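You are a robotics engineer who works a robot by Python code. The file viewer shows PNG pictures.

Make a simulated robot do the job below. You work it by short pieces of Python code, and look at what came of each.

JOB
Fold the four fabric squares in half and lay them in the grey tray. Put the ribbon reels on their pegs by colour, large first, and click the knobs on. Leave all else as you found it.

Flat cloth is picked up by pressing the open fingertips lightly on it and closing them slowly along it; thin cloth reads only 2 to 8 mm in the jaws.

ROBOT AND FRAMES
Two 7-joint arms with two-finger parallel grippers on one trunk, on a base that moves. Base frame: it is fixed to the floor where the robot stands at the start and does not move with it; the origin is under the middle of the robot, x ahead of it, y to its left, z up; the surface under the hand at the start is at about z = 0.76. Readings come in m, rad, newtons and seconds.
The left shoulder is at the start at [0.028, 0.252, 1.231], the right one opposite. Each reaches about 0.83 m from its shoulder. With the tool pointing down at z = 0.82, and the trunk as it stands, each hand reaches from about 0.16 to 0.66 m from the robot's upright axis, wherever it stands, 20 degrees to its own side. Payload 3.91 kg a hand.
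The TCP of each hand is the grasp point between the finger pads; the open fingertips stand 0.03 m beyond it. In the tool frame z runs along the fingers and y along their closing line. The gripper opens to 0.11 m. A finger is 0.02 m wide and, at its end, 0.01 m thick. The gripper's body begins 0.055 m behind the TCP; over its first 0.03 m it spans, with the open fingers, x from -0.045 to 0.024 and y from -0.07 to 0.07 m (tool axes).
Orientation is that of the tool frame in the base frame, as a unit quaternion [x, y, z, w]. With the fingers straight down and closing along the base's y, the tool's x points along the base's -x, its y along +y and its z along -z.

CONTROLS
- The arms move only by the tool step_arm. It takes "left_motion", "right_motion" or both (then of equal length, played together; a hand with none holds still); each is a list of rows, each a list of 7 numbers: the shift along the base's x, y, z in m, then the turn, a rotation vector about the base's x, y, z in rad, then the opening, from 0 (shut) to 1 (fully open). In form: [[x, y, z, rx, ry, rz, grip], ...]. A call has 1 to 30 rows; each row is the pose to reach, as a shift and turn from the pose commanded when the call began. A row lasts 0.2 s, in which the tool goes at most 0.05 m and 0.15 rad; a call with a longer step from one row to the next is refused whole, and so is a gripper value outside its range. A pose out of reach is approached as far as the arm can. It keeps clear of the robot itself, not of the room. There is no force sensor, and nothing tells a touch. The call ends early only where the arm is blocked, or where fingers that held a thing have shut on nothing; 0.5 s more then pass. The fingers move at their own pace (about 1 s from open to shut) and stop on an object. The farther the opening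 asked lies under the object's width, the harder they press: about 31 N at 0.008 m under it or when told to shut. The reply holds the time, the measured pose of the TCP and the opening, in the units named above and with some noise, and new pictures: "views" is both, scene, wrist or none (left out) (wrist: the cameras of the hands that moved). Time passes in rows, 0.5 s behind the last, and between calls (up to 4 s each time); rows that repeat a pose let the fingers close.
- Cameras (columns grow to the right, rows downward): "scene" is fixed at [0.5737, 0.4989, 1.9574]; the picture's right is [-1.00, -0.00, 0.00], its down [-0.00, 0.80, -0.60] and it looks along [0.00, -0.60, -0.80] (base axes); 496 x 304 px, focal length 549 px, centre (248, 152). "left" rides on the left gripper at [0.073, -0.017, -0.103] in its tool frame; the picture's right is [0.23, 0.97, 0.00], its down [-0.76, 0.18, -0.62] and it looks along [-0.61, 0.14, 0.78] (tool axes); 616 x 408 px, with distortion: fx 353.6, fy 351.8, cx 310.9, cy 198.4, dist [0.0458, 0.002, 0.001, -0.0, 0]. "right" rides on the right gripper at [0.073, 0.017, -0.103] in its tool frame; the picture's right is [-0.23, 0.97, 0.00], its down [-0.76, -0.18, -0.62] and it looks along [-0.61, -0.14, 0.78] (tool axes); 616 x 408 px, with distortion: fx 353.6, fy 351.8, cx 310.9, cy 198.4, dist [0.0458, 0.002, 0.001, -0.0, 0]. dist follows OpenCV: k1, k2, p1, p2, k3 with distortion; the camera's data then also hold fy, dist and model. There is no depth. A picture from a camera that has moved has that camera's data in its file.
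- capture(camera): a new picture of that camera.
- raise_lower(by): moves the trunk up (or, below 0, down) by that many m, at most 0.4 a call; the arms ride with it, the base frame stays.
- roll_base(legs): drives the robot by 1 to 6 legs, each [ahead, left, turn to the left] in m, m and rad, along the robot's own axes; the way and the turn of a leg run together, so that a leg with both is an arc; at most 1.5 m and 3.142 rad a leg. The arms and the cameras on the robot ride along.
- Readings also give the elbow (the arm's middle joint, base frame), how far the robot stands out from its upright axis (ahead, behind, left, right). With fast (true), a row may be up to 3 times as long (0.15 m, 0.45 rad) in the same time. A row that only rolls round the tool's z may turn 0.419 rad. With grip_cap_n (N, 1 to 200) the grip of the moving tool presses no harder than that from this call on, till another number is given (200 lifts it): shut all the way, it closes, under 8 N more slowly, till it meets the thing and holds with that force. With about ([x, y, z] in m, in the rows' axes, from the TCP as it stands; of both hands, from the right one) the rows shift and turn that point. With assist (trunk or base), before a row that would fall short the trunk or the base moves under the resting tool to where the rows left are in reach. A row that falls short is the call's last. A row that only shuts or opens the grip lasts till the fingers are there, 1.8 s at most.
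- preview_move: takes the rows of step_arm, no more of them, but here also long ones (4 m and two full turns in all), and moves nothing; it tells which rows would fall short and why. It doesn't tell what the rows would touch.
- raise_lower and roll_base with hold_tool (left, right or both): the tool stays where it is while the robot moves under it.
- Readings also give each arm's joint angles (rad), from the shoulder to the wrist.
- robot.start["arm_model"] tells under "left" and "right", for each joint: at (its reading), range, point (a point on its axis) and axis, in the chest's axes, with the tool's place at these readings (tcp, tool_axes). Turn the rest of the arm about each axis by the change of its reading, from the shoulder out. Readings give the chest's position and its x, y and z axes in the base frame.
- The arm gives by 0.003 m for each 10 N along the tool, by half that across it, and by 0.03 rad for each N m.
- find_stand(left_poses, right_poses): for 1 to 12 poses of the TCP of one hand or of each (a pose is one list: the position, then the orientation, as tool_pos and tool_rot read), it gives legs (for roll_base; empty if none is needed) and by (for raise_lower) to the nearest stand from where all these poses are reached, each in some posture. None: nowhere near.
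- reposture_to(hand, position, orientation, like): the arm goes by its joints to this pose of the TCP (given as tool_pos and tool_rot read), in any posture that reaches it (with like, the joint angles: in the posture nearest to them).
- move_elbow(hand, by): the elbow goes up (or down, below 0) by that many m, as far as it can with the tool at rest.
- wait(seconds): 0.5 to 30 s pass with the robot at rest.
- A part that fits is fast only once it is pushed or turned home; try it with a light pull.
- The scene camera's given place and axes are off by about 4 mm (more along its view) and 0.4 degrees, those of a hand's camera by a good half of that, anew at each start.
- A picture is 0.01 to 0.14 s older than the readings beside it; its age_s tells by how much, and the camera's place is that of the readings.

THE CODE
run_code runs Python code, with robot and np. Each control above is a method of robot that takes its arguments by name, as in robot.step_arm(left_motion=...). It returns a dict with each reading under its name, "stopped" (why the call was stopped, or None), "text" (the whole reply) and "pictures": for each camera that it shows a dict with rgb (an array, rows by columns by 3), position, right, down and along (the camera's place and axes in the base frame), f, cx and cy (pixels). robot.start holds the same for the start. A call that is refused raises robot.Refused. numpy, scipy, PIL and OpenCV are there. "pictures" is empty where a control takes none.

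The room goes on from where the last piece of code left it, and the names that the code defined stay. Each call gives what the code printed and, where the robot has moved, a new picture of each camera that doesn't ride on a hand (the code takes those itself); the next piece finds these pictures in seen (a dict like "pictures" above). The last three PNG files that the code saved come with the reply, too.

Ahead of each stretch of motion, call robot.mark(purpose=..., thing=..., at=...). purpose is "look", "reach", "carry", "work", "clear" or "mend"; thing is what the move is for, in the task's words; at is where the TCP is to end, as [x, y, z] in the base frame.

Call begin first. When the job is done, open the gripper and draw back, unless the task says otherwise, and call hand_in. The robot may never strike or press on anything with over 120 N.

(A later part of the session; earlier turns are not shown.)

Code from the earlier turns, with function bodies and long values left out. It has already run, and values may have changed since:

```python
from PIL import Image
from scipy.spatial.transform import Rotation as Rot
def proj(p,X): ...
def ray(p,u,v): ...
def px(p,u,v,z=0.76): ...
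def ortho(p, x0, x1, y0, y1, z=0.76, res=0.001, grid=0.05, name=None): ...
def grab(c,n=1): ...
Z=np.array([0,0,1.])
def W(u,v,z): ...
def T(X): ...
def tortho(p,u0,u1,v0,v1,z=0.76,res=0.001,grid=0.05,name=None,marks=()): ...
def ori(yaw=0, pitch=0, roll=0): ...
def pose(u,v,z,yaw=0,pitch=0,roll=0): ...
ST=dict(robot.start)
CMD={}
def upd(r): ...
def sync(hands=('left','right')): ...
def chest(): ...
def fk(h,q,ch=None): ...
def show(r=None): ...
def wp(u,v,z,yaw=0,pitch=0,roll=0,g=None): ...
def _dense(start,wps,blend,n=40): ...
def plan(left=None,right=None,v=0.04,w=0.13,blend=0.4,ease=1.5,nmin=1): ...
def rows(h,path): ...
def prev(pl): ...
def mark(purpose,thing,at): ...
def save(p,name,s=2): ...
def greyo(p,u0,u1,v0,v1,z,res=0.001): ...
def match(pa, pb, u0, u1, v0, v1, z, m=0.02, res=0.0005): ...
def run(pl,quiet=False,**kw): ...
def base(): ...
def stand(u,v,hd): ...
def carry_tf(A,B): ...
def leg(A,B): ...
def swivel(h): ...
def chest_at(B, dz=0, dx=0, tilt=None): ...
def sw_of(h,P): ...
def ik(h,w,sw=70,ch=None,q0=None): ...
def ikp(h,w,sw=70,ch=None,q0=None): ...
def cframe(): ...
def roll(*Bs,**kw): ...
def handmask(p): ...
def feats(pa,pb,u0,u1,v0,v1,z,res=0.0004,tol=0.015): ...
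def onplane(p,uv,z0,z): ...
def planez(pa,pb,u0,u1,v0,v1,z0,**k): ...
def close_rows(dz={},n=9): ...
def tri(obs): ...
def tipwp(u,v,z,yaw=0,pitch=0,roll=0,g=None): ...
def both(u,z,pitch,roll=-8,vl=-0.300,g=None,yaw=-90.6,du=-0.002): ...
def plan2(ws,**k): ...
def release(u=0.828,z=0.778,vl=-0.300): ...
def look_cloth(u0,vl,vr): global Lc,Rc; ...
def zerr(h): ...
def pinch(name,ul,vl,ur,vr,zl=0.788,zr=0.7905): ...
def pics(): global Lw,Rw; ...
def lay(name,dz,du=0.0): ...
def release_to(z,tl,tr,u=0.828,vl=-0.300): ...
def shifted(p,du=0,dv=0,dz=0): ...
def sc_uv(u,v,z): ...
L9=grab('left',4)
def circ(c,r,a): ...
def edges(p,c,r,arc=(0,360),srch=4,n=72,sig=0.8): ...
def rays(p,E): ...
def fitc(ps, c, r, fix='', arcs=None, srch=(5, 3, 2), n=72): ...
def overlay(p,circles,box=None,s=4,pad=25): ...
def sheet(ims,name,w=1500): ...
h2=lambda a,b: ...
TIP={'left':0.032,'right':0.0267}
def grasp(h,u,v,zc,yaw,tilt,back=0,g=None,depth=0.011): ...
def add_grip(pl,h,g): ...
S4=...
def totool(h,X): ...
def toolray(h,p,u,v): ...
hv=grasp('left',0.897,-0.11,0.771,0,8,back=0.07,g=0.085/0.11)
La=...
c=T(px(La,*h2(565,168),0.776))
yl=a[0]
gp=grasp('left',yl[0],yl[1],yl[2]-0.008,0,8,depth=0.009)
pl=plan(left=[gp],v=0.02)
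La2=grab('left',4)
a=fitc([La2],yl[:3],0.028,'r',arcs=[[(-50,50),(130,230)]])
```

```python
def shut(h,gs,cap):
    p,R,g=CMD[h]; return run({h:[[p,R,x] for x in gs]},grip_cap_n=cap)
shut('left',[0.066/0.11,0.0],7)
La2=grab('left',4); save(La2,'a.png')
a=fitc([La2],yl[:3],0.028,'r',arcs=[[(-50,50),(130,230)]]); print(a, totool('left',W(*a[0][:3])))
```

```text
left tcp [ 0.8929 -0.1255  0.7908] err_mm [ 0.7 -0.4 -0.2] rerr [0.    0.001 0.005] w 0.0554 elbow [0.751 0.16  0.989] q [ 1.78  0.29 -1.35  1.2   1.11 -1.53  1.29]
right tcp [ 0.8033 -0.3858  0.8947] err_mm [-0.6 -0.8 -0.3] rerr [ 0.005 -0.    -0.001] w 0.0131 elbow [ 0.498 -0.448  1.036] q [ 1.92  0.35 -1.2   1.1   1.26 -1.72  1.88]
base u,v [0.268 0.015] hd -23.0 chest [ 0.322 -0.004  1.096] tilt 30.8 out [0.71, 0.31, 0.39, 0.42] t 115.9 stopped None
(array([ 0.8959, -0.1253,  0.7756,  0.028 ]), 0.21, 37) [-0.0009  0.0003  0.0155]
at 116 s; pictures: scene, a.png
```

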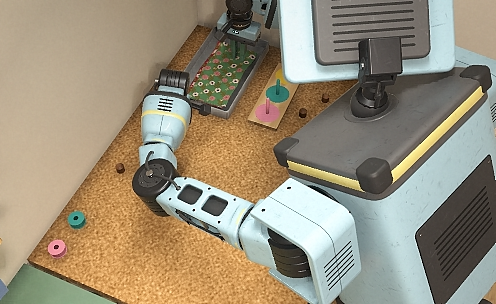

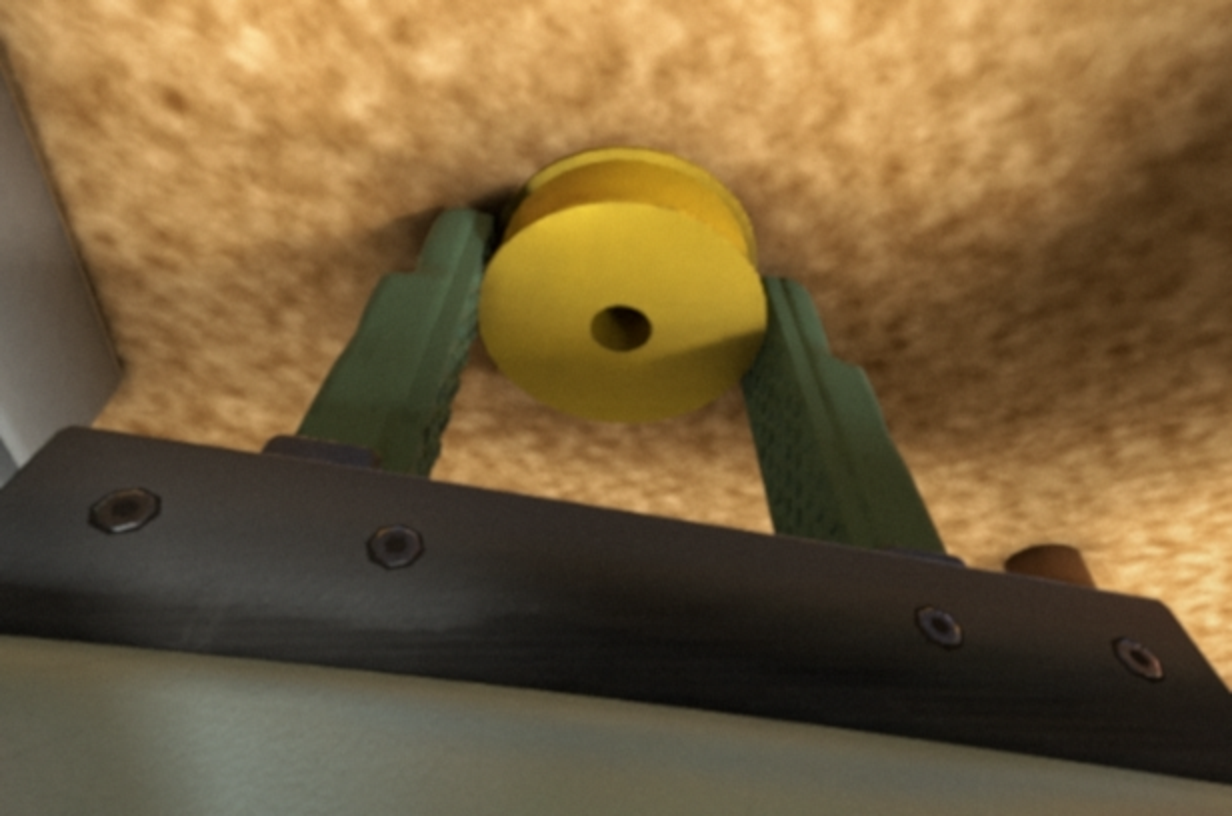

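```python
PEG={'pink':(0.6805,-0.294),'teal':(0.679,-0.3735),'yellow':(0.6775,-0.453)}
def ikq(h,w,ch,sw=72,q0=None):
    q,e,Pp=ik(h,w,sw,ch,q0); return '%s q%s res %.2f d %.3f elb %s'%(h,q.round(1),e,np.linalg.norm(Pp[5]-Pp[1]),T(Pp[3]).round(2))
for B in[(0.242,0.045,-50),(0.25,0.03,-48)]:
    ch=chest_at(stand(*B)); print(B,T(ch[0]))
    for z in(0.87,0.78): print(' L yel',ikq('left',grasp('left',*PEG['yellow'],z,-80,8),ch))
    print(' L pink',ikq('left',grasp('left',*PEG['pink'],0.8,-80,12),ch))
    print(' L far',ikq('left',grasp('left',0.988,0.295,0.77,0,12),ch),ikq('left',grasp('left',0.97,0.03,0.77,0,10),ch))
    for nm,(u,v),yaw,ti in[('pinkL',(0.464,-0.263),-45,8),('tealL',(0.452,-0.367),-45,8),('yelS',(0.55,-0.251),-45,10),('kn',(0.54,-0.41),-45,8),('pp',PEG['pink'],-45,8),('tp',PEG['teal'],-45,8),('yp',PEG['yellow'],-45,12)]:
        print(' R',nm,ikq('right',grasp('right',u,v,0.785,yaw,ti),ch))
```

```text
(0.242, 0.045, -50) [0.2817 0.0031 1.0959]
 L yel left q[ 2.   0.  -1.3  0.9  1.2 -1.6  0.3] res 0.00 d 0.605 elb [ 0.68 -0.12  1.05]
 L yel left q[ 1.8 -0.  -1.3  0.8  1.2 -1.4  0.3] res 0.00 d 0.613 elb [ 0.67 -0.12  1.01]
 L pink left q[ 1.7  0.6 -1.3  1.8  1.1 -1.5  0.6] res 0.00 d 0.451 elb [0.78 0.04 0.97]
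 L far left q[ 2.9  2.1 -2.2  1.6  1.1 -1.5  0.5] res 0.00 d 0.492 elb [0.66 0.41 0.97] left q[ 0.9  1.2 -0.3  1.7  1.  -1.6  1.1] res 0.00 d 0.476 elb [0.77 0.29 0.96]
 R pinkL right q[ 1.7  0.4 -1.5  2.1  1.  -1.7  1.6] res 0.00 d 0.365 elb [ 0.22 -0.45  0.95]
 R tealL right q[ 1.6  0.6 -1.3  2.   1.1 -1.7  1.3] res 0.00 d 0.388 elb [ 0.15 -0.47  0.96]
 R yelS right q[ 1.7  0.1 -1.5  1.8  1.  -1.7  1.5] res 0.00 d 0.440 elb [ 0.29 -0.42  0.96]
 R kn right q[ 1.7  0.4 -1.3  1.6  1.1 -1.6  1.1] res 0.00 d 0.484 elb [ 0.22 -0.46  0.97]
 R pp right q[ 1.8 -0.2 -1.4  1.1  1.1 -1.5  1.1] res 0.00 d 0.578 elb [ 0.36 -0.36  0.99]
 R tp right q[ 1.8 -0.1 -1.4  1.   1.1 -1.5  0.9] res 0.00 d 0.596 elb [ 0.35 -0.37  1.  ]
 R yp right q[ 1.8 -0.1 -1.4  0.8  1.1 -1.4  0.8] res 0.00 d 0.611 elb [ 0.34 -0.39  1.  ]
(0.25, 0.03, -48) [ 0.2912 -0.0105  1.0959]
 L yel left q[ 2.   0.  -1.3  0.9  1.2 -1.6  0.3] res 0.00 d 0.597 elb [ 0.69 -0.12  1.05]
 L yel left q[ 1.8 -0.  -1.3  0.9  1.2 -1.4  0.3] res 0.00 d 0.605 elb [ 0.68 -0.12  1.  ]
 L pink left q[ 1.7  0.5 -1.3  1.8  1.1 -1.5  0.6] res 0.00 d 0.443 elb [0.78 0.03 0.97]
 L far left q[ 2.9  2.1 -2.3  1.6  1.1 -1.5  0.5] res 0.00 d 0.490 elb [0.66 0.41 0.96] left q[ 0.9  1.2 -0.3  1.7  1.  -1.6  1.1] res 0.00 d 0.470 elb [0.77 0.29 0.96]
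 R pinkL right q[ 1.7  0.4 -1.5  2.2  1.  -1.8  1.7] res 0.00 d 0.347 elb [ 0.24 -0.47  0.95]
 R tealL right q[ 1.6  0.6 -1.3  2.1  1.1 -1.7  1.4] res 0.00 d 0.366 elb [ 0.16 -0.49  0.95]
 R yelS right q[ 1.7  0.2 -1.5  1.9  1.  -1.7  1.6] res 0.00 d 0.423 elb [ 0.3  -0.44  0.96]
 R kn right q[ 1.7  0.4 -1.3  1.7  1.1 -1.6  1.2] res 0.00 d 0.461 elb [ 0.23 -0.48  0.97]
 R pp right q[ 1.8 -0.1 -1.4  1.2  1.1 -1.6  1.2] res 0.00 d 0.560 elb [ 0.37 -0.38  0.99]
 R tp right q[ 1.8 -0.  -1.4  1.1  1.1 -1.5  1. ] res 0.00 d 0.576 elb [ 0.35 -0.4   0.99]
 R yp right q[ 1.8  0.1 -1.4  1.   1.1 -1.4  0.9] res 0.00 d 0.589 elb [ 0.34 -0.42  0.99]
at 116 s; pictures: none, as the robot has not moved
```

```python
HELD={}
def hold(h,c):   # c: top centre of the thing (table frame) as measured now, standing upright
    R=Rot.from_quat(ST[h+'_tool_rot']); HELD[h]=dict(p=totool(h,W(*c[:3])),n=R.inv().apply(Z))
def put(h,u,v,ztop,yaw,tilt,g=None):
    R=Rot.from_rotvec(Z*np.radians(yaw))*ori(0,tilt,0); return [W(u,v,ztop)-R.apply(HELD[h]['p']),R,g]
hold('left',a[0])
B2=stand(0.242,0.05,-50)
f=carry_tf(B2,base())
l=f(put('left',0.68,-0.445,0.878,-80,8)); r_=f(grasp('right',0.464,-0.263,0.778,-45,8,back=0.075,g=0.082/0.11))
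print(T(l[0]),T(r_[0]))
up=[CMD['left'][0]+W(0,0,0.06),CMD['left'][1],None]
pl=plan(left=[up,l],right=[tipwp(0.72,-0.27,0.885,-55,4,0,g=0.4),r_],v=0.035)
for i in range(0,len(pl['right']),2): q,e,Pp=ik('right',pl['right'][i],75); print(T(Pp[3]).round(3),T(pl['right'][i][0]).round(3),T(pl['left'][i][0]).round(3))
prev(pl)
```

```text
[ 0.8805 -0.2255  0.8932] [ 0.5955 -0.1595  0.8678]
[ 0.495 -0.454  1.047] [ 0.798 -0.377  0.896] [ 0.892 -0.125  0.795]
[ 0.482 -0.467  1.042] [ 0.764 -0.332  0.904] [ 0.892 -0.125  0.819]
[ 0.478 -0.472  1.037] [ 0.727 -0.285  0.909] [ 0.892 -0.13   0.842]
[ 0.477 -0.47   1.027] [ 0.685 -0.241  0.902] [ 0.889 -0.153  0.862]
[ 0.479 -0.465  1.016] [ 0.651 -0.209  0.889] [ 0.886 -0.18   0.874]
[ 0.485 -0.454  1.005] [ 0.617 -0.179  0.876] [ 0.883 -0.208  0.886]
[ 0.491 -0.444  0.999] [ 0.596 -0.16   0.868] [ 0.881 -0.225  0.893]
preview 13 rows: every row is in reach
at 116 s; pictures: scene
```

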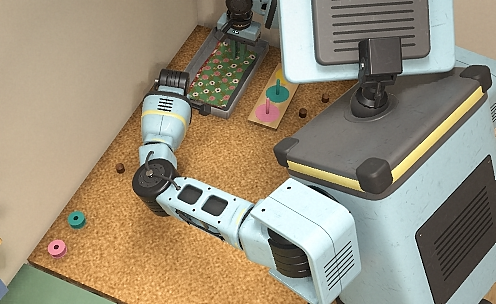

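```python
mark('carry','large yellow reel',put('left',*PEG['yellow'],0.79,-80,8)[0])
run(pl)
roll(B2)
La=grab('left',4); Ra=grab('right',4); save(La,'a.png'); save(Ra,'b.png')
```

```text
left tcp [ 0.881  -0.2259  0.8931] err_mm [ 0.4 -0.5 -0.1] rerr [-0.002 -0.001  0.009] w 0.0553 elbow [0.736 0.074 1.053] q [ 1.99  0.04 -1.31  0.89  1.28 -1.55  0.31]
right tcp [ 0.595  -0.16    0.8675] err_mm [-0.6 -0.5 -0.3] rerr [ 0.002 -0.003 -0.004] w 0.0832 elbow [ 0.493 -0.449  1.021] q [ 1.9   0.36 -1.48  2.2   1.28 -1.72  1.72]
base u,v [0.268 0.015] hd -23.0 chest [ 0.322 -0.004  1.096] tilt 30.8 out [0.7, 0.31, 0.31, 0.4] t 119.2 stopped None
legs [[-0.042  0.013 -0.471]] dt 2.0 None {}
left tcp [ 0.6775 -0.4406  0.8932] err_mm [ 0.1 -0.7  0. ] rerr [-0.002  0.001  0.011] w 0.0553 elbow [ 0.685 -0.107  1.053] q [ 1.99  0.04 -1.31  0.89  1.28 -1.55  0.31]
right tcp [ 0.4525 -0.2519  0.8675] err_mm [-0.8 -0.1 -0.3] rerr [ 0.001 -0.004 -0.005] w 0.0832 elbow [ 0.23  -0.463  1.021] q [ 1.9   0.36 -1.48  2.2   1.28 -1.72  1.72]
base u,v [0.243 0.054] hd -50.4 chest [0.28  0.01  1.096] tilt 30.8 out [0.7, 0.31, 0.31, 0.4] t 121.2 stopped None
at 121 s; pictures: scene, a.png, b.png
```

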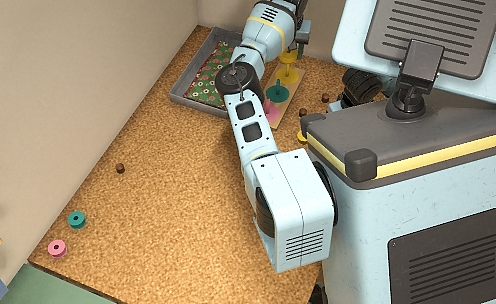

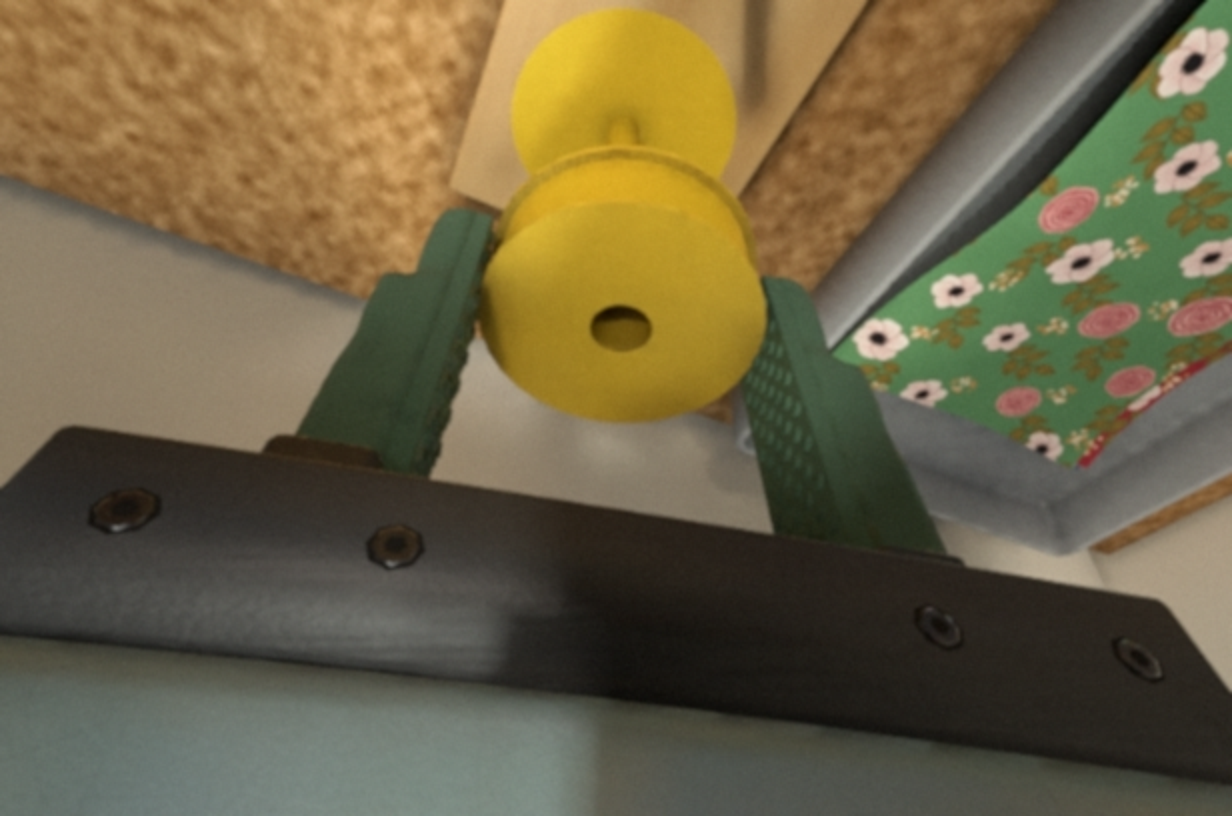

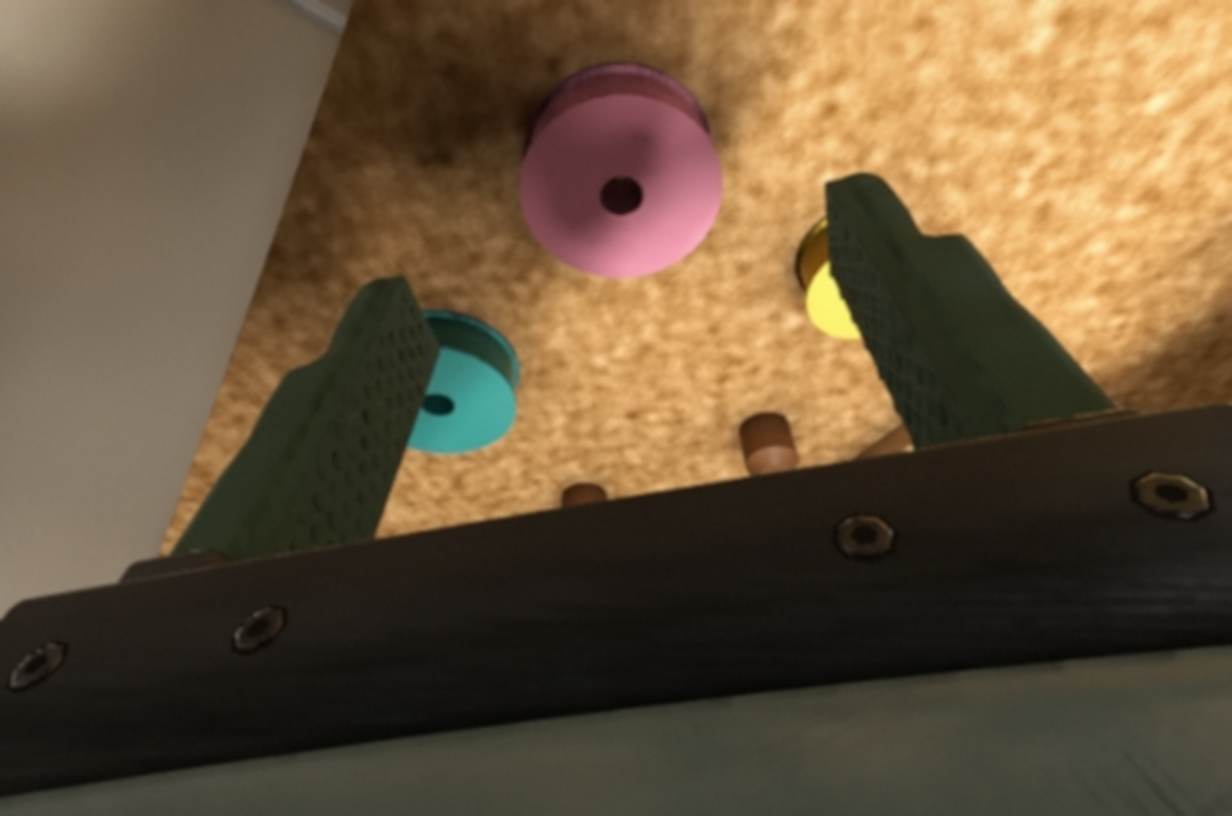

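```python
def heldc(h): return T(np.array(ST[h+'_tool_pos'])+Rot.from_quat(ST[h+'_tool_rot']).apply(HELD[h]['p']))
for nm in('teal','yellow'): print('L9',nm,fitc([L9],[*PEG[nm],0.77],0.035,'r'))
d=fitc([La],[*PEG['yellow'],0.768],0.035,'r',arcs=[[(-10,210)]],srch=(6,3,2)); print('disc',d)
print(fitc([La,L9],d[0][:3],0.035,'',arcs=[[(-10,210)],[(0,360)]]))
c=heldc('left'); print(c)
a=fitc([La],c,0.028,'r',arcs=[[(40,160),(220,340)]]); print('reel',a)
b=fitc([La],a[0][:3],0.006,'z'); print('hole',b)
bt=fitc([La],a[0][:3]-[0,0,0.02],0.028,'zr',arcs=[[(45,155)]],srch=(2,1.5)); print('bottom',bt)
pb=[*d[0][:3],0.005]
sheet([overlay(La,[d[0],a[0],b[0],bt[0],pb],s=5,pad=8)],'a.png',900)
pk=fitc([Ra],[0.464,-0.263,0.785],0.028,'r',srch=(8,4,2)); print('pink large',pk)
```

```text
L9 teal (array([ 0.6775, -0.3764,  0.7664,  0.035 ]), 0.13, 69)
L9 yellow (array([ 0.6761, -0.4571,  0.7661,  0.035 ]), 0.16, 62)
disc (array([ 0.6798, -0.4558,  0.7689,  0.035 ]), 0.08, 42)
(array([ 0.6797, -0.4555,  0.7695,  0.0349]), 0.24, 80)
[ 0.6783 -0.4435  0.878 ]
reel (array([ 0.6779, -0.4431,  0.8781,  0.028 ]), 0.15, 41)
hole (array([ 0.6778, -0.4433,  0.8781,  0.006 ]), 0.1, 72)
bottom (array([ 0.6783, -0.444 ,  0.8581,  0.028 ]), 0.11, 20)
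pink large (array([ 0.4628, -0.2633,  0.7834,  0.028 ]), 0.13, 71)
at 121 s; pictures: a.png
```

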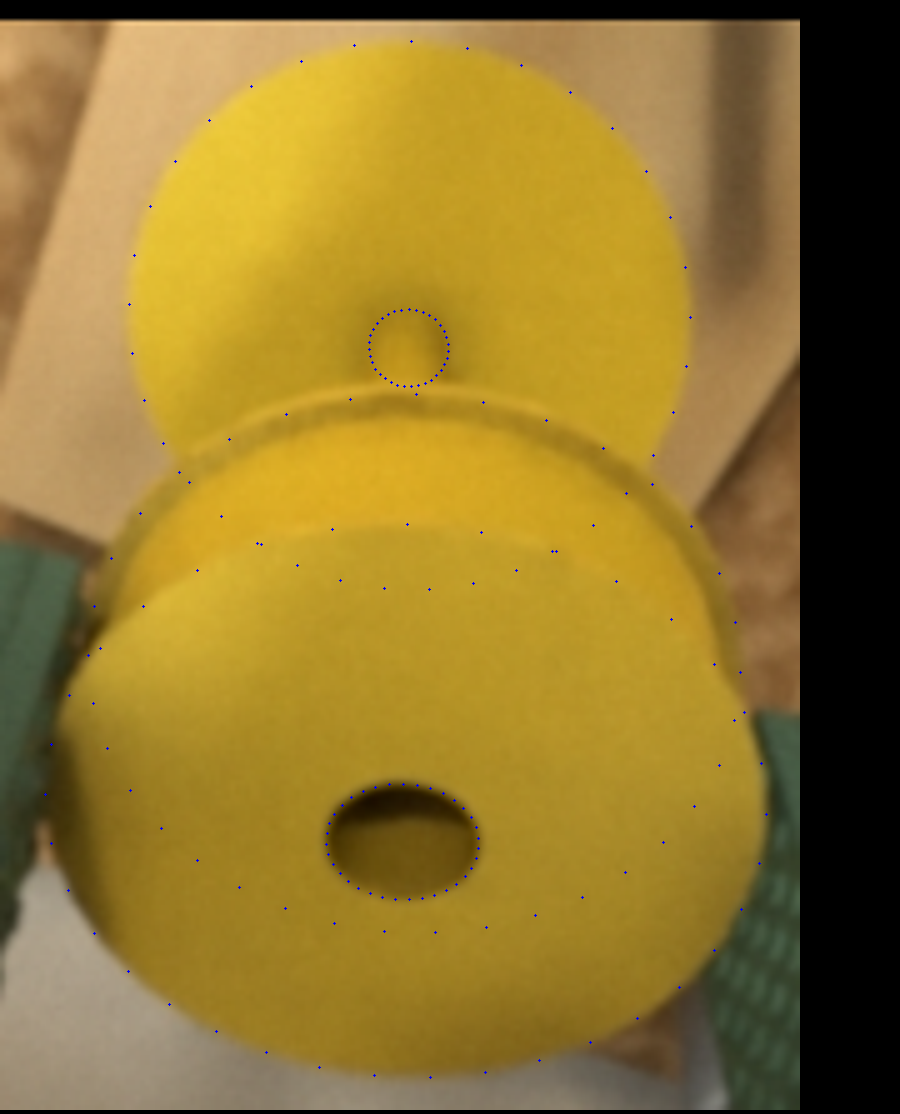

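```python
def nudge(h,d,g=None): return [CMD[h][0]+W(*d),CMD[h][1],g]
def camaz(h,p,c): d=T(p['position'])[:2]-np.array(c[:2]); return np.degrees(np.arctan2(d[1],d[0]))
def see_reel(h,p,r):
    c=heldc(h); az=camaz(h,p,c)
    a=fitc([p],c,r,'r',arcs=[[(az-55,az+55),(az+125,az+235)]]); b=fitc([p],a[0][:3],0.006,'z')
    return np.r_[b[0][:2],a[0][2]],a,b
def see_disc(h,p,c,span=100,r=0.035,srch=(6,3,2),fix='r'):
    az=camaz(h,p,c); return fitc([p],c,r,fix,arcs=[[(az-span,az+span)]],srch=srch)
dd=d[0][:3]-b[0][:3]
pl=plan(left=[nudge('left',[dd[0],dd[1],-0.006]),nudge('left',[dd[0],dd[1],0.855-0.878])],v=0.012)
run(pl)
La=grab('left',4); c,a,b=see_reel('left',La,0.028); d=see_disc('left',La,d[0][:3]); print(c,a,d,d[0][:3]-c)
sheet([overlay(La,[d[0],a[0],b[0],[*d[0][:3],0.005]],s=5,pad=8)],'a.png',900)
```

```text
left tcp [ 0.6785 -0.4536  0.8696] err_mm [-0.8 -1.2 -0.6] rerr [-0.002  0.004  0.009] w 0.0553 elbow [ 0.666 -0.119  1.045] q [ 1.96 -0.03 -1.32  0.76  1.25 -1.5   0.25]
right tcp [ 0.4525 -0.2518  0.8676] err_mm [-0.8 -0.  -0.2] rerr [ 0.001 -0.004 -0.005] w 0.0832 elbow [ 0.23  -0.463  1.021] q [ 1.9   0.36 -1.48  2.2   1.28 -1.72  1.72]
base u,v [0.243 0.054] hd -50.4 chest [0.28  0.011 1.096] tilt 30.8 out [0.71, 0.31, 0.31, 0.4] t 122.3 stopped None
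[ 0.6791 -0.4566  0.8543] (array([ 0.6792, -0.4564,  0.8543,  0.028 ]), 0.2, 40) (array([ 0.6797, -0.456 ,  0.7691,  0.035 ]), 0.09, 28) [ 0.0007  0.0005 -0.0853]
at 122 s; pictures: scene, a.png
```

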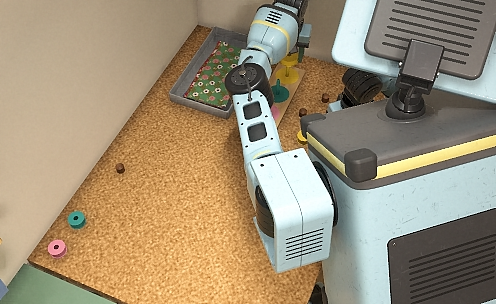

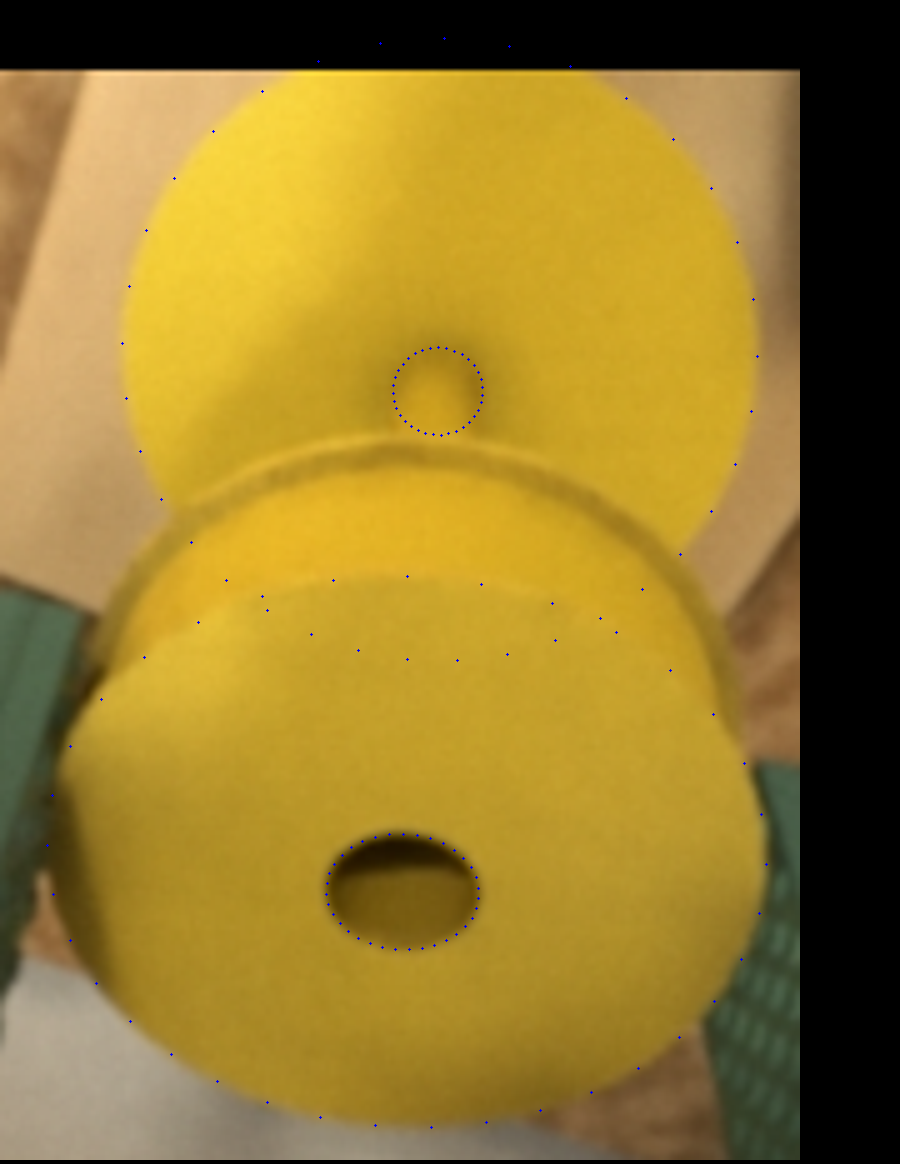

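```python
dd=d[0][:3]-c; YP=d[0][:3].copy()
pl=plan(left=[nudge('left',[dd[0],dd[1],-0.004]),nudge('left',[dd[0],dd[1],0.822-c[2]])],v=0.007)
run(pl)
La=grab('left',4); c,a,b=see_reel('left',La,0.028); print(c,a,heldc('left'))
sheet([overlay(La,[d[0],a[0]],s=4,pad=8)],'a.png',900)
```

```text
left tcp [ 0.6799 -0.4525  0.8379] err_mm [-0.1 -0.6  0.1] rerr [-0.002  0.004  0.009] w 0.0553 elbow [ 0.663 -0.118  1.029] q [ 1.92 -0.03 -1.33  0.74  1.23 -1.45  0.24]
right tcp [ 0.4525 -0.2518  0.8676] err_mm [-0.8 -0.  -0.2] rerr [ 0.001 -0.004 -0.005] w 0.0832 elbow [ 0.23  -0.463  1.021] q [ 1.9   0.36 -1.48  2.2   1.28 -1.72  1.72]
base u,v [0.243 0.054] hd -50.4 chest [0.28  0.011 1.096] tilt 30.8 out [0.71, 0.31, 0.31, 0.4] t 124.1 stopped None
[ 0.6802 -0.4551  0.8231] (array([ 0.6803, -0.455 ,  0.8231,  0.028 ]), 0.18, 34) [ 0.6806 -0.4554  0.8227]
at 124 s; pictures: scene, a.png
```

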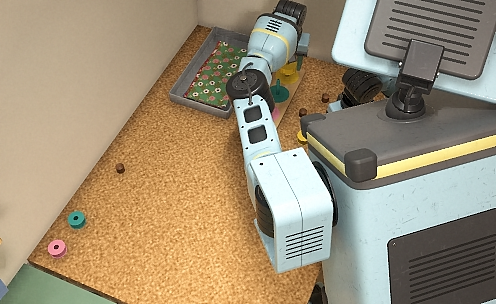

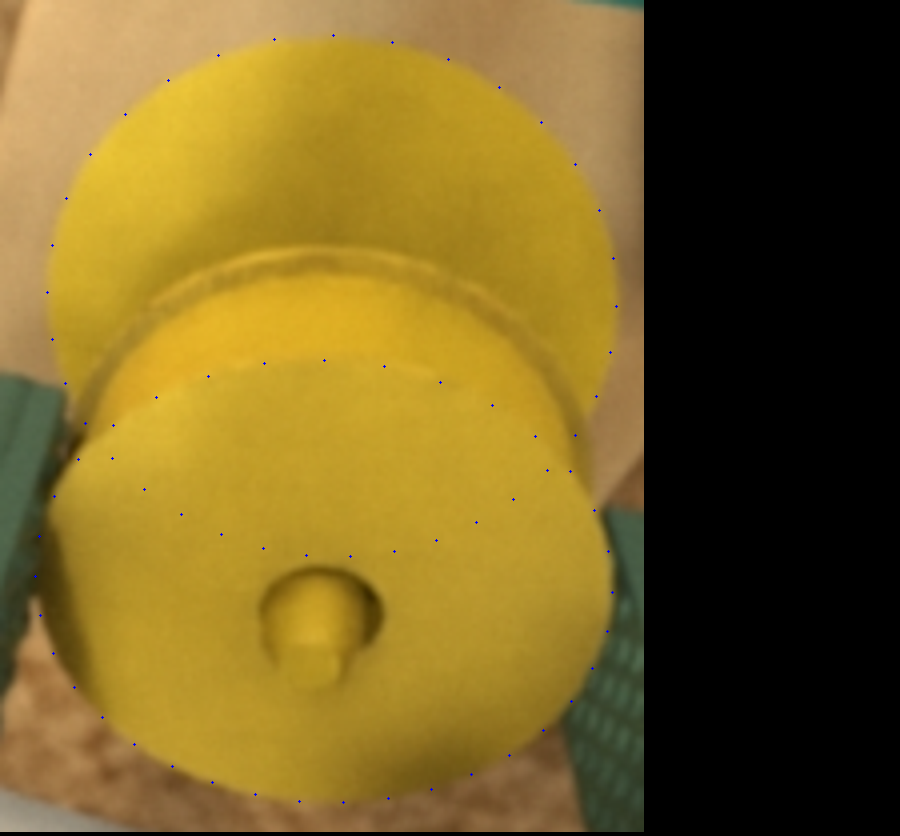

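```python
pkc=pk[0]
gp=grasp('right',pkc[0],pkc[1],pkc[2]-0.008,-45,8,depth=0.009)
pl=plan(left=[nudge('left',[-0.0003,-0.0004,0.7895-c[2]])],v=0.012)
add_grip(pl,'left',0.072/0.11)
run(pl)
La=grab('left',3); print(see_reel('left',La,0.028)[0]); save(La,'a.png',1)
for yaw in(0,):
    hv=grasp('left',0.988,0.212,0.769,yaw,13,back=0.065,g=0.066/0.11)
    pl=plan(left=[nudge('left',[0,0.008,0.085]),wp(0.82,-0.15,0.90,-40,6,g=0.62),hv],v=[0.03,0.042,0.042],blend=[0.2,0.5,0])
    prev(pl)
    q=None
    for w in pl['left'][::2]: q=ikp('left',w,72,q0=q)
    print(robot.preview_move(left_motion=rows('left',pl['left']+[grasp('left',0.988,0.212,0.769,0,13,g=0.6),grasp('left',0.988,0.295,0.769,0,13,g=0.6)]))['text'])
```

```text
left tcp [ 0.6801 -0.4526  0.8046] err_mm [ 0.4 -0.3  0.4] rerr [-0.002  0.004  0.009] w 0.0724 elbow [ 0.655 -0.119  1.013] q [ 1.86 -0.05 -1.34  0.69  1.2  -1.4   0.21]
right tcp [ 0.4526 -0.2518  0.8676] err_mm [-0.7 -0.  -0.2] rerr [ 0.001 -0.004 -0.005] w 0.0832 elbow [ 0.23  -0.463  1.021] q [ 1.9   0.36 -1.48  2.2   1.28 -1.72  1.72]
base u,v [0.243 0.054] hd -50.4 chest [0.28  0.011 1.096] tilt 30.8 out [0.71, 0.31, 0.31, 0.4] t 125.6 stopped None
[ 0.6802 -0.4558  0.7892]
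preview 22 rows: every row is in reach
left q [ 1.87 -0.04 -1.33  0.72  1.2  -1.42  0.22] res 0.000 sw 72 d 0.620 elbow [ 0.66  -0.117  1.016] wrist [ 0.675 -0.425  1.002]
left q [ 1.94  0.   -1.3   0.83  1.23 -1.52  0.27] res 0.000 sw 72 d 0.610 elbow [ 0.675 -0.112  1.04 ] wrist [ 0.675 -0.42   1.057]
left q [ 1.93  0.22 -1.27  1.16  1.24 -1.63  0.49] res 0.000 sw 72 d 0.568 elbow [ 0.729 -0.064  1.036] wrist [ 0.697 -0.368  1.08 ]
left q [ 1.88  0.45 -1.23  1.45  1.24 -1.71  0.71] res 0.000 sw 72 d 0.520 elbow [ 0.772 -0.001  1.026] wrist [ 0.727 -0.301  1.083]
left q [ 1.83  0.66 -1.17  1.65  1.26 -1.77  0.86] res 0.000 sw 72 d 0.478 elbow [0.799 0.065 1.019] wrist [ 0.758 -0.233  1.085]
left q [ 1.73  0.86 -1.08  1.81  1.26 -1.81  0.96] res 0.000 sw 72 d 0.443 elbow [0.81  0.136 1.012] wrist [ 0.788 -0.164  1.083]
left q [ 1.56  1.05 -0.9   1.92  1.25 -1.81  1.  ] res 0.000 sw 72 d 0.416 elbow [0.806 0.208 1.006] wrist [ 0.817 -0.092  1.078]
left q [ 1.22  1.21 -0.56  1.98  1.22 -1.79  0.98] res 0.000 sw 72 d 0.402 elbow [0.786 0.276 1.   ] wrist [ 0.845 -0.019  1.071]
left q [ 0.63  1.28  0.04  1.99  1.19 -1.74  0.93] res 0.000 sw 72 d 0.400 elbow [0.754 0.334 0.995] wrist [0.871 0.056 1.061]
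left q [ 0.11  1.24  0.58  1.93  1.16 -1.68  0.86] res 0.000 sw 72 d 0.414 elbow [0.72  0.376 0.991] wrist [0.897 0.13  1.05 ]
left q [-0.14  1.17  0.85  1.82  1.14 -1.61  0.78] res 0.000 sw 72 d 0.441 elbow [0.693 0.401 0.989] wrist [0.922 0.2   1.04 ]
every row is in reach
at 126 s; pictures: scene, a.png
```

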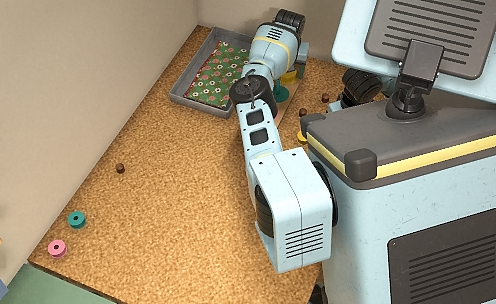

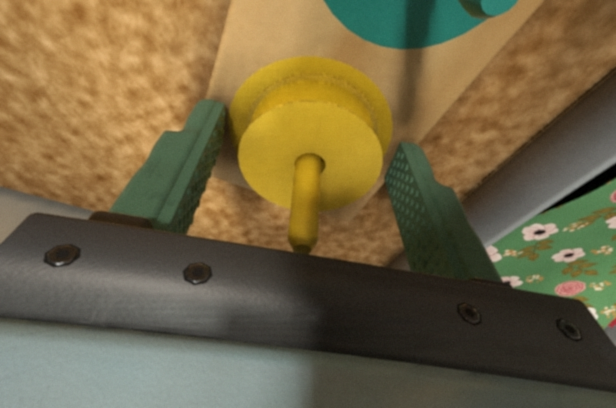

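```python
mid=[CMD['right'][0]*0.3+gp[0]*0.7,gp[1],None]
pl=plan(left=[nudge('left',[0,0.008,0.085]),wp(0.80,-0.2,0.90,-45,6,g=0.62),wp(0.88,0.02,0.88,-15,10,g=0.6)],right=[[np.r_[gp[0][:2]*0.6+CMD['right'][0][:2]*0.4,gp[0][2]+0.05],gp[1],None],gp,gp],v=[0.03,0.042,0.042],blend=[0.2,0.4,0])
if prev(pl):
    mark('reach','large pink reel',gp[0]); run(pl)
    Ra=grab('right',4); a=fitc([Ra],pkc[:3],0.028,'r'); print(a,totool('right',W(*a[0][:3]))); save(Ra,'a.png',1)
```

```text
preview 17 rows: every row is in reach
left tcp [0.8809 0.0197 0.8796] err_mm [ 0.9 -0.3 -0.4] rerr [-0.    -0.002  0.013] w 0.0662 elbow [0.776 0.32  1.068] q [ 1.65  1.46 -1.14  2.03  1.34 -1.55  1.19]
right tcp [ 0.4599 -0.2617  0.7924] err_mm [-1.2 -0.1 -0.6] rerr [ 0.003 -0.003 -0.006] w 0.0832 elbow [ 0.218 -0.458  0.98 ] q [ 1.78  0.38 -1.6   2.12  1.09 -1.61  1.65]
base u,v [0.243 0.054] hd -50.4 chest [0.28  0.01  1.096] tilt 30.8 out [0.48, 0.31, 0.65, 0.4] t 129.5 stopped None
(array([ 0.4639, -0.2632,  0.7834,  0.028 ]), 0.19, 71) [-0.0026  0.0017  0.0095]
at 129 s; pictures: scene, a.png
```

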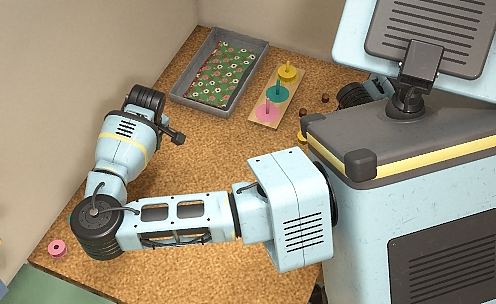

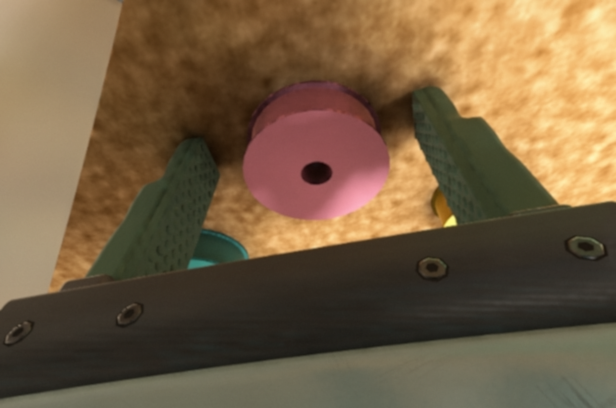

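```python
for uv in[(403,277),(440,348)]:
    o,d_=toolray('right',Ra,*h2(*uv)); print(o+d_*(0.0267-o[2])/d_[2])
shut('right',[0.066/0.11,0.0],7)
Ra=grab('right',4); az=camaz('right',Ra,pkc); a=fitc([Ra],pkc[:3],0.028,'r',arcs=[[(az-55,az+55),(az+125,az+235)]]); print(a,totool('right',W(*a[0][:3]))); save(Ra,'a.png',1)
hold('right',a[0])
tg=put('right',0.678,-0.293,0.872,-45,8)
hvL=grasp('left',0.988,0.212,0.769,0,13,back=0.065,g=0.066/0.11)
pl=plan(right=[nudge('right',[0.01,0,0.07]),put('right',0.62,-0.285,0.885,-45,8),tg],left=[wp(0.91,0.08,0.87,-10,11),wp(0.95,0.17,0.86,-3,12),hvL],v=0.035)
prev(pl)
```

```text
[ 0.0136 -0.043   0.0267]
[-0.0048 -0.0425  0.0267]
left tcp [0.8807 0.0193 0.8796] err_mm [ 0.7 -0.7 -0.4] rerr [-0.    -0.002  0.013] w 0.0662 elbow [0.776 0.32  1.068] q [ 1.65  1.46 -1.14  2.03  1.34 -1.55  1.19]
right tcp [ 0.4599 -0.2616  0.7924] err_mm [-1.2 -0.  -0.6] rerr [ 0.003 -0.003 -0.006] w 0.0554 elbow [ 0.218 -0.458  0.98 ] q [ 1.78  0.38 -1.6   2.12  1.09 -1.61  1.65]
base u,v [0.243 0.054] hd -50.4 chest [0.28  0.011 1.096] tilt 30.8 out [0.48, 0.31, 0.65, 0.4] t 131.6 stopped None
(array([ 0.4626, -0.2641,  0.7837,  0.028 ]), 0.26, 42) [-0.0025  0.0002  0.0091]
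preview 10 rows: every row is in reach
at 132 s; pictures: scene, a.png
```

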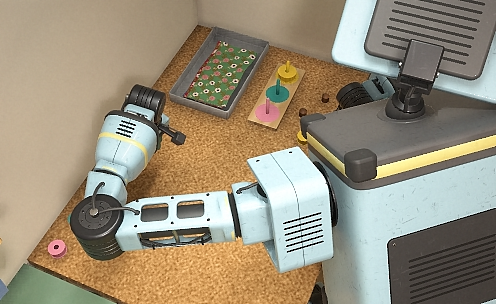

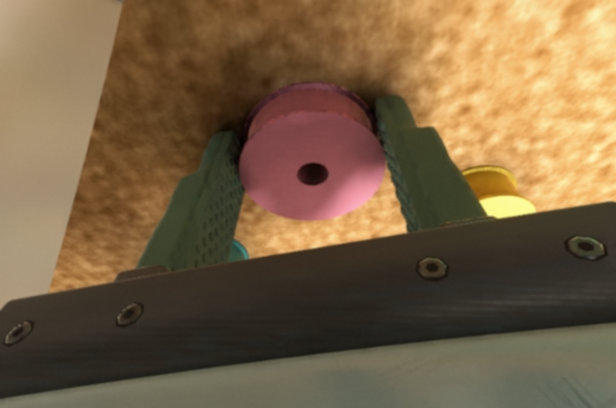

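```python
FX={'left':-0.0007,'right':0.0044}
def grasp(h,u,v,zc,yaw,tilt,back=0,g=None,depth=0.011):
    R=Rot.from_rotvec(Z*np.radians(yaw))*ori(0,tilt,0)
    return [W(u,v,zc)+R.apply([-FX[h],0,depth-TIP[h]-back]),R,g]
pl=plan(right=[nudge('right',[0.01,0,0.07]),put('right',0.62,-0.285,0.885,-45,8),tg],left=[wp(0.91,0.08,0.87,-10,11),wp(0.95,0.17,0.86,-3,12),hvL],v=0.03,ease=2)
mark('carry','large pink reel',put('right',0.678,-0.293,0.797,-45,8)[0]); run(pl)
Ra=grab('right',4); La=grab('left',4); save(Ra,'a.png'); save(La,'b.png')
c,a,b=see_reel('right',Ra,0.028); d=see_disc('right',Ra,[0.678,-0.293,0.777],srch=(10,4,2)); print(c,heldc('right'),a,d,d[0][:3]-c)
sheet([overlay(Ra,[d[0],a[0],b[0],[*d[0][:3],0.005]],s=5,pad=8)],'c.png',900)
```

```text
left tcp [0.9692 0.2116 0.8531] err_mm [ 0.6 -0.4  0.3] rerr [-0.     0.004  0.007] w 0.0662 elbow [0.704 0.409 1.121] q [ 1.61  1.84 -1.35  1.79  1.46 -1.14  0.89]
right tcp [ 0.6751 -0.29    0.8799] err_mm [-0.1  0.5 -0.8] rerr [ 0.001 -0.004 -0.006] w 0.0554 elbow [ 0.362 -0.365  1.051] q [ 1.99 -0.13 -1.46  1.16  1.28 -1.59  1.19]
base u,v [0.243 0.054] hd -50.4 chest [0.28  0.011 1.096] tilt 30.8 out [0.58, 0.31, 0.7, 0.31] t 135.1 stopped None
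[ 0.6781 -0.2927  0.8711] [ 0.6779 -0.2925  0.8712] (array([ 0.6781, -0.2925,  0.8711,  0.028 ]), 0.19, 42) (array([ 0.6756, -0.294 ,  0.7779,  0.035 ]), 0.07, 28) [-0.0026 -0.0013 -0.0932]
at 135 s; pictures: scene, a.png, b.png, c.png
```

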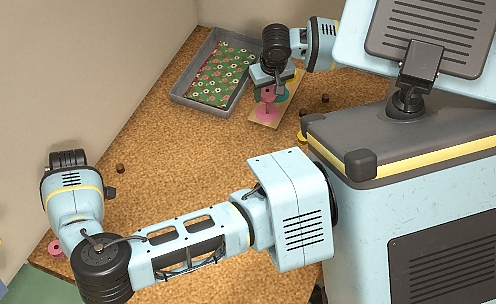

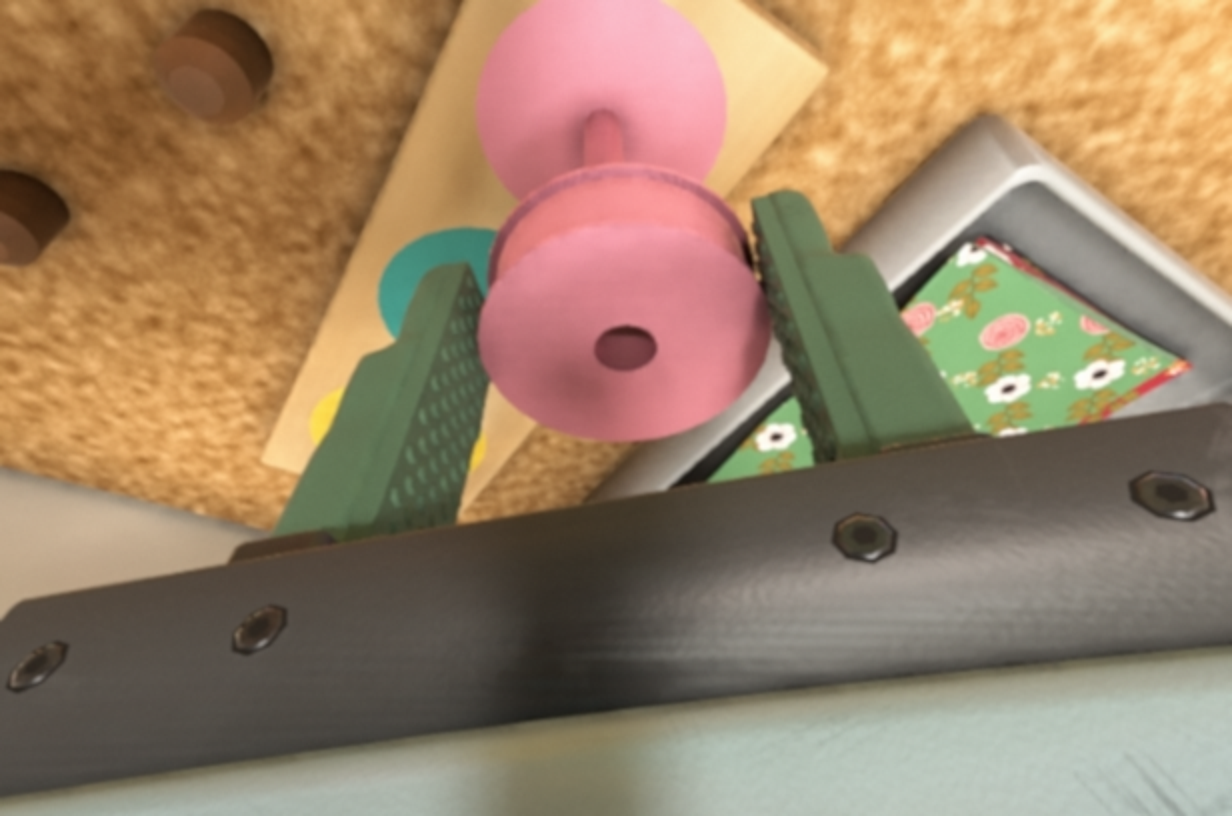

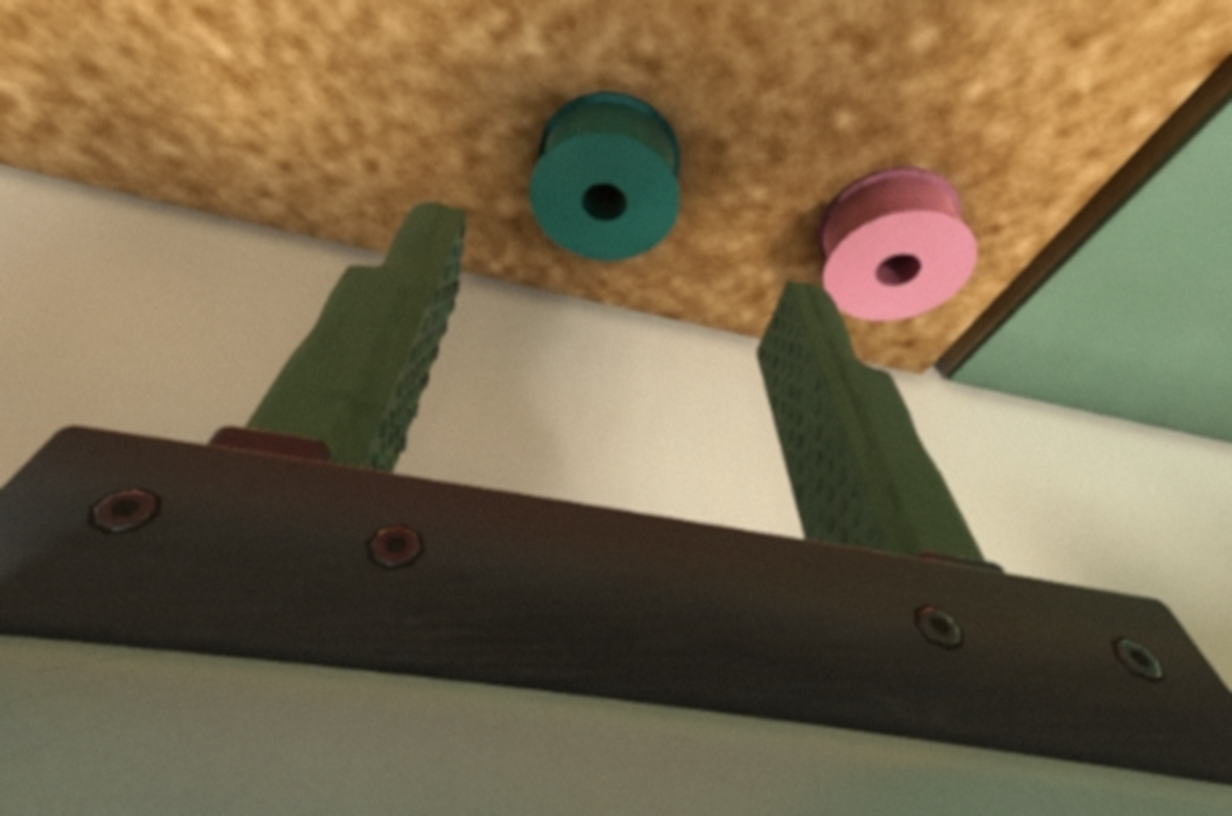

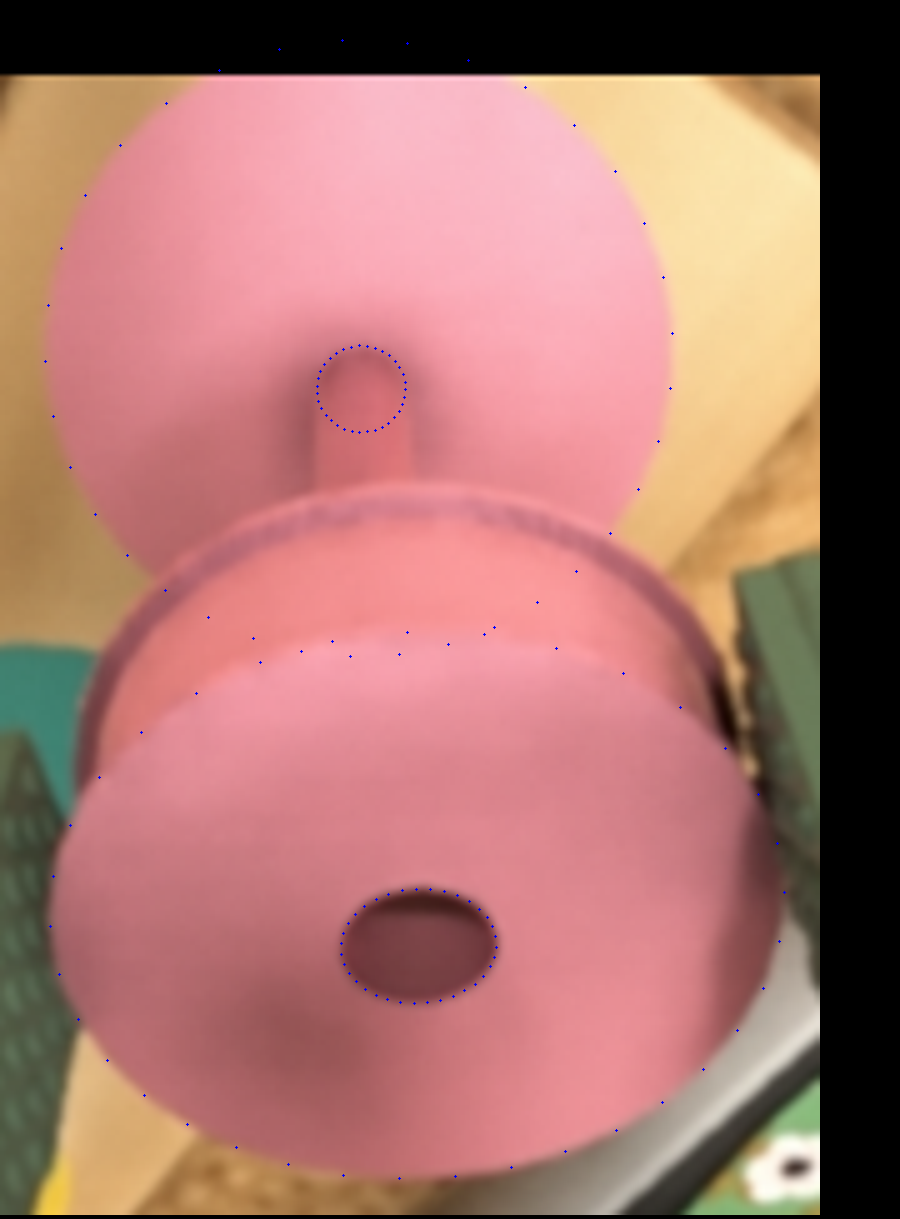

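```python
PEGM={'left':{'yellow':YP},'right':{}}
def thread(h,col,c,peg,r,ztop,check=None):
    # c: reel top centre now; peg: disc centre; ztop: top of the reel when it rests
    dd=peg[:3]-c; zpre=peg[2]+0.060+0.0245
    if np.linalg.norm(dd[:2])>0.0012 or c[2]-zpre>0.015:
        run(plan(**{h:[nudge(h,[dd[0],dd[1],(zpre-c[2])*0.5]),nudge(h,[dd[0],dd[1],zpre-c[2]])]},v=0.01),quiet=True)
        p=grab(h,4); c,a,b=see_reel(h,p,r); dd=peg[:3]-c; print('above tip: off',dd[:2]*1000,a[1:],'vs held',(c-heldc(h))*1000)
        if np.linalg.norm(dd[:2])>0.003: return False
    run(plan(**{h:[nudge(h,[dd[0],dd[1],-0.003]),nudge(h,[dd[0],dd[1],peg[2]+0.060+0.008-c[2]]),nudge(h,[dd[0],dd[1],ztop-c[2]])]},v=[0.006,0.007,0.013]))
    p=grab(h,3); c,a,b=see_reel(h,p,r); print('down',a,'held',heldc(h),'want',ztop); save(p,'a.png',1)
    return abs(a[0][2]-ztop)<0.002
PEGM['right']['pink']=d[0][:3].copy()
print(thread('right','pink',c,d[0],0.028,d[0][2]+0.0203))
```

```text
above tip: off [0.2486 0.4286] (0.27, 42) vs held [ 0.1902 -0.2164 -0.2872]
left tcp [0.9692 0.2115 0.8532] err_mm [ 0.5 -0.5  0.4] rerr [-0.     0.004  0.007] w 0.0662 elbow [0.704 0.409 1.121] q [ 1.61  1.84 -1.35  1.79  1.46 -1.15  0.89]
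right tcp [ 0.6724 -0.2908  0.8074] err_mm [-0.5  0.6 -0.4] rerr [ 0.    -0.006 -0.006] w 0.0554 elbow [ 0.358 -0.36   1.01 ] q [ 1.87 -0.13 -1.52  1.13  1.19 -1.49  1.18]
base u,v [0.243 0.054] hd -50.4 chest [0.28  0.011 1.096] tilt 30.8 out [0.58, 0.31, 0.7, 0.31] t 138.0 stopped None
down (array([ 0.6749, -0.293 ,  0.7986,  0.028 ]), 0.6, 38) held [ 0.6752 -0.2933  0.7987] want 0.7982161695481165
True
at 138 s; pictures: scene, a.png
```

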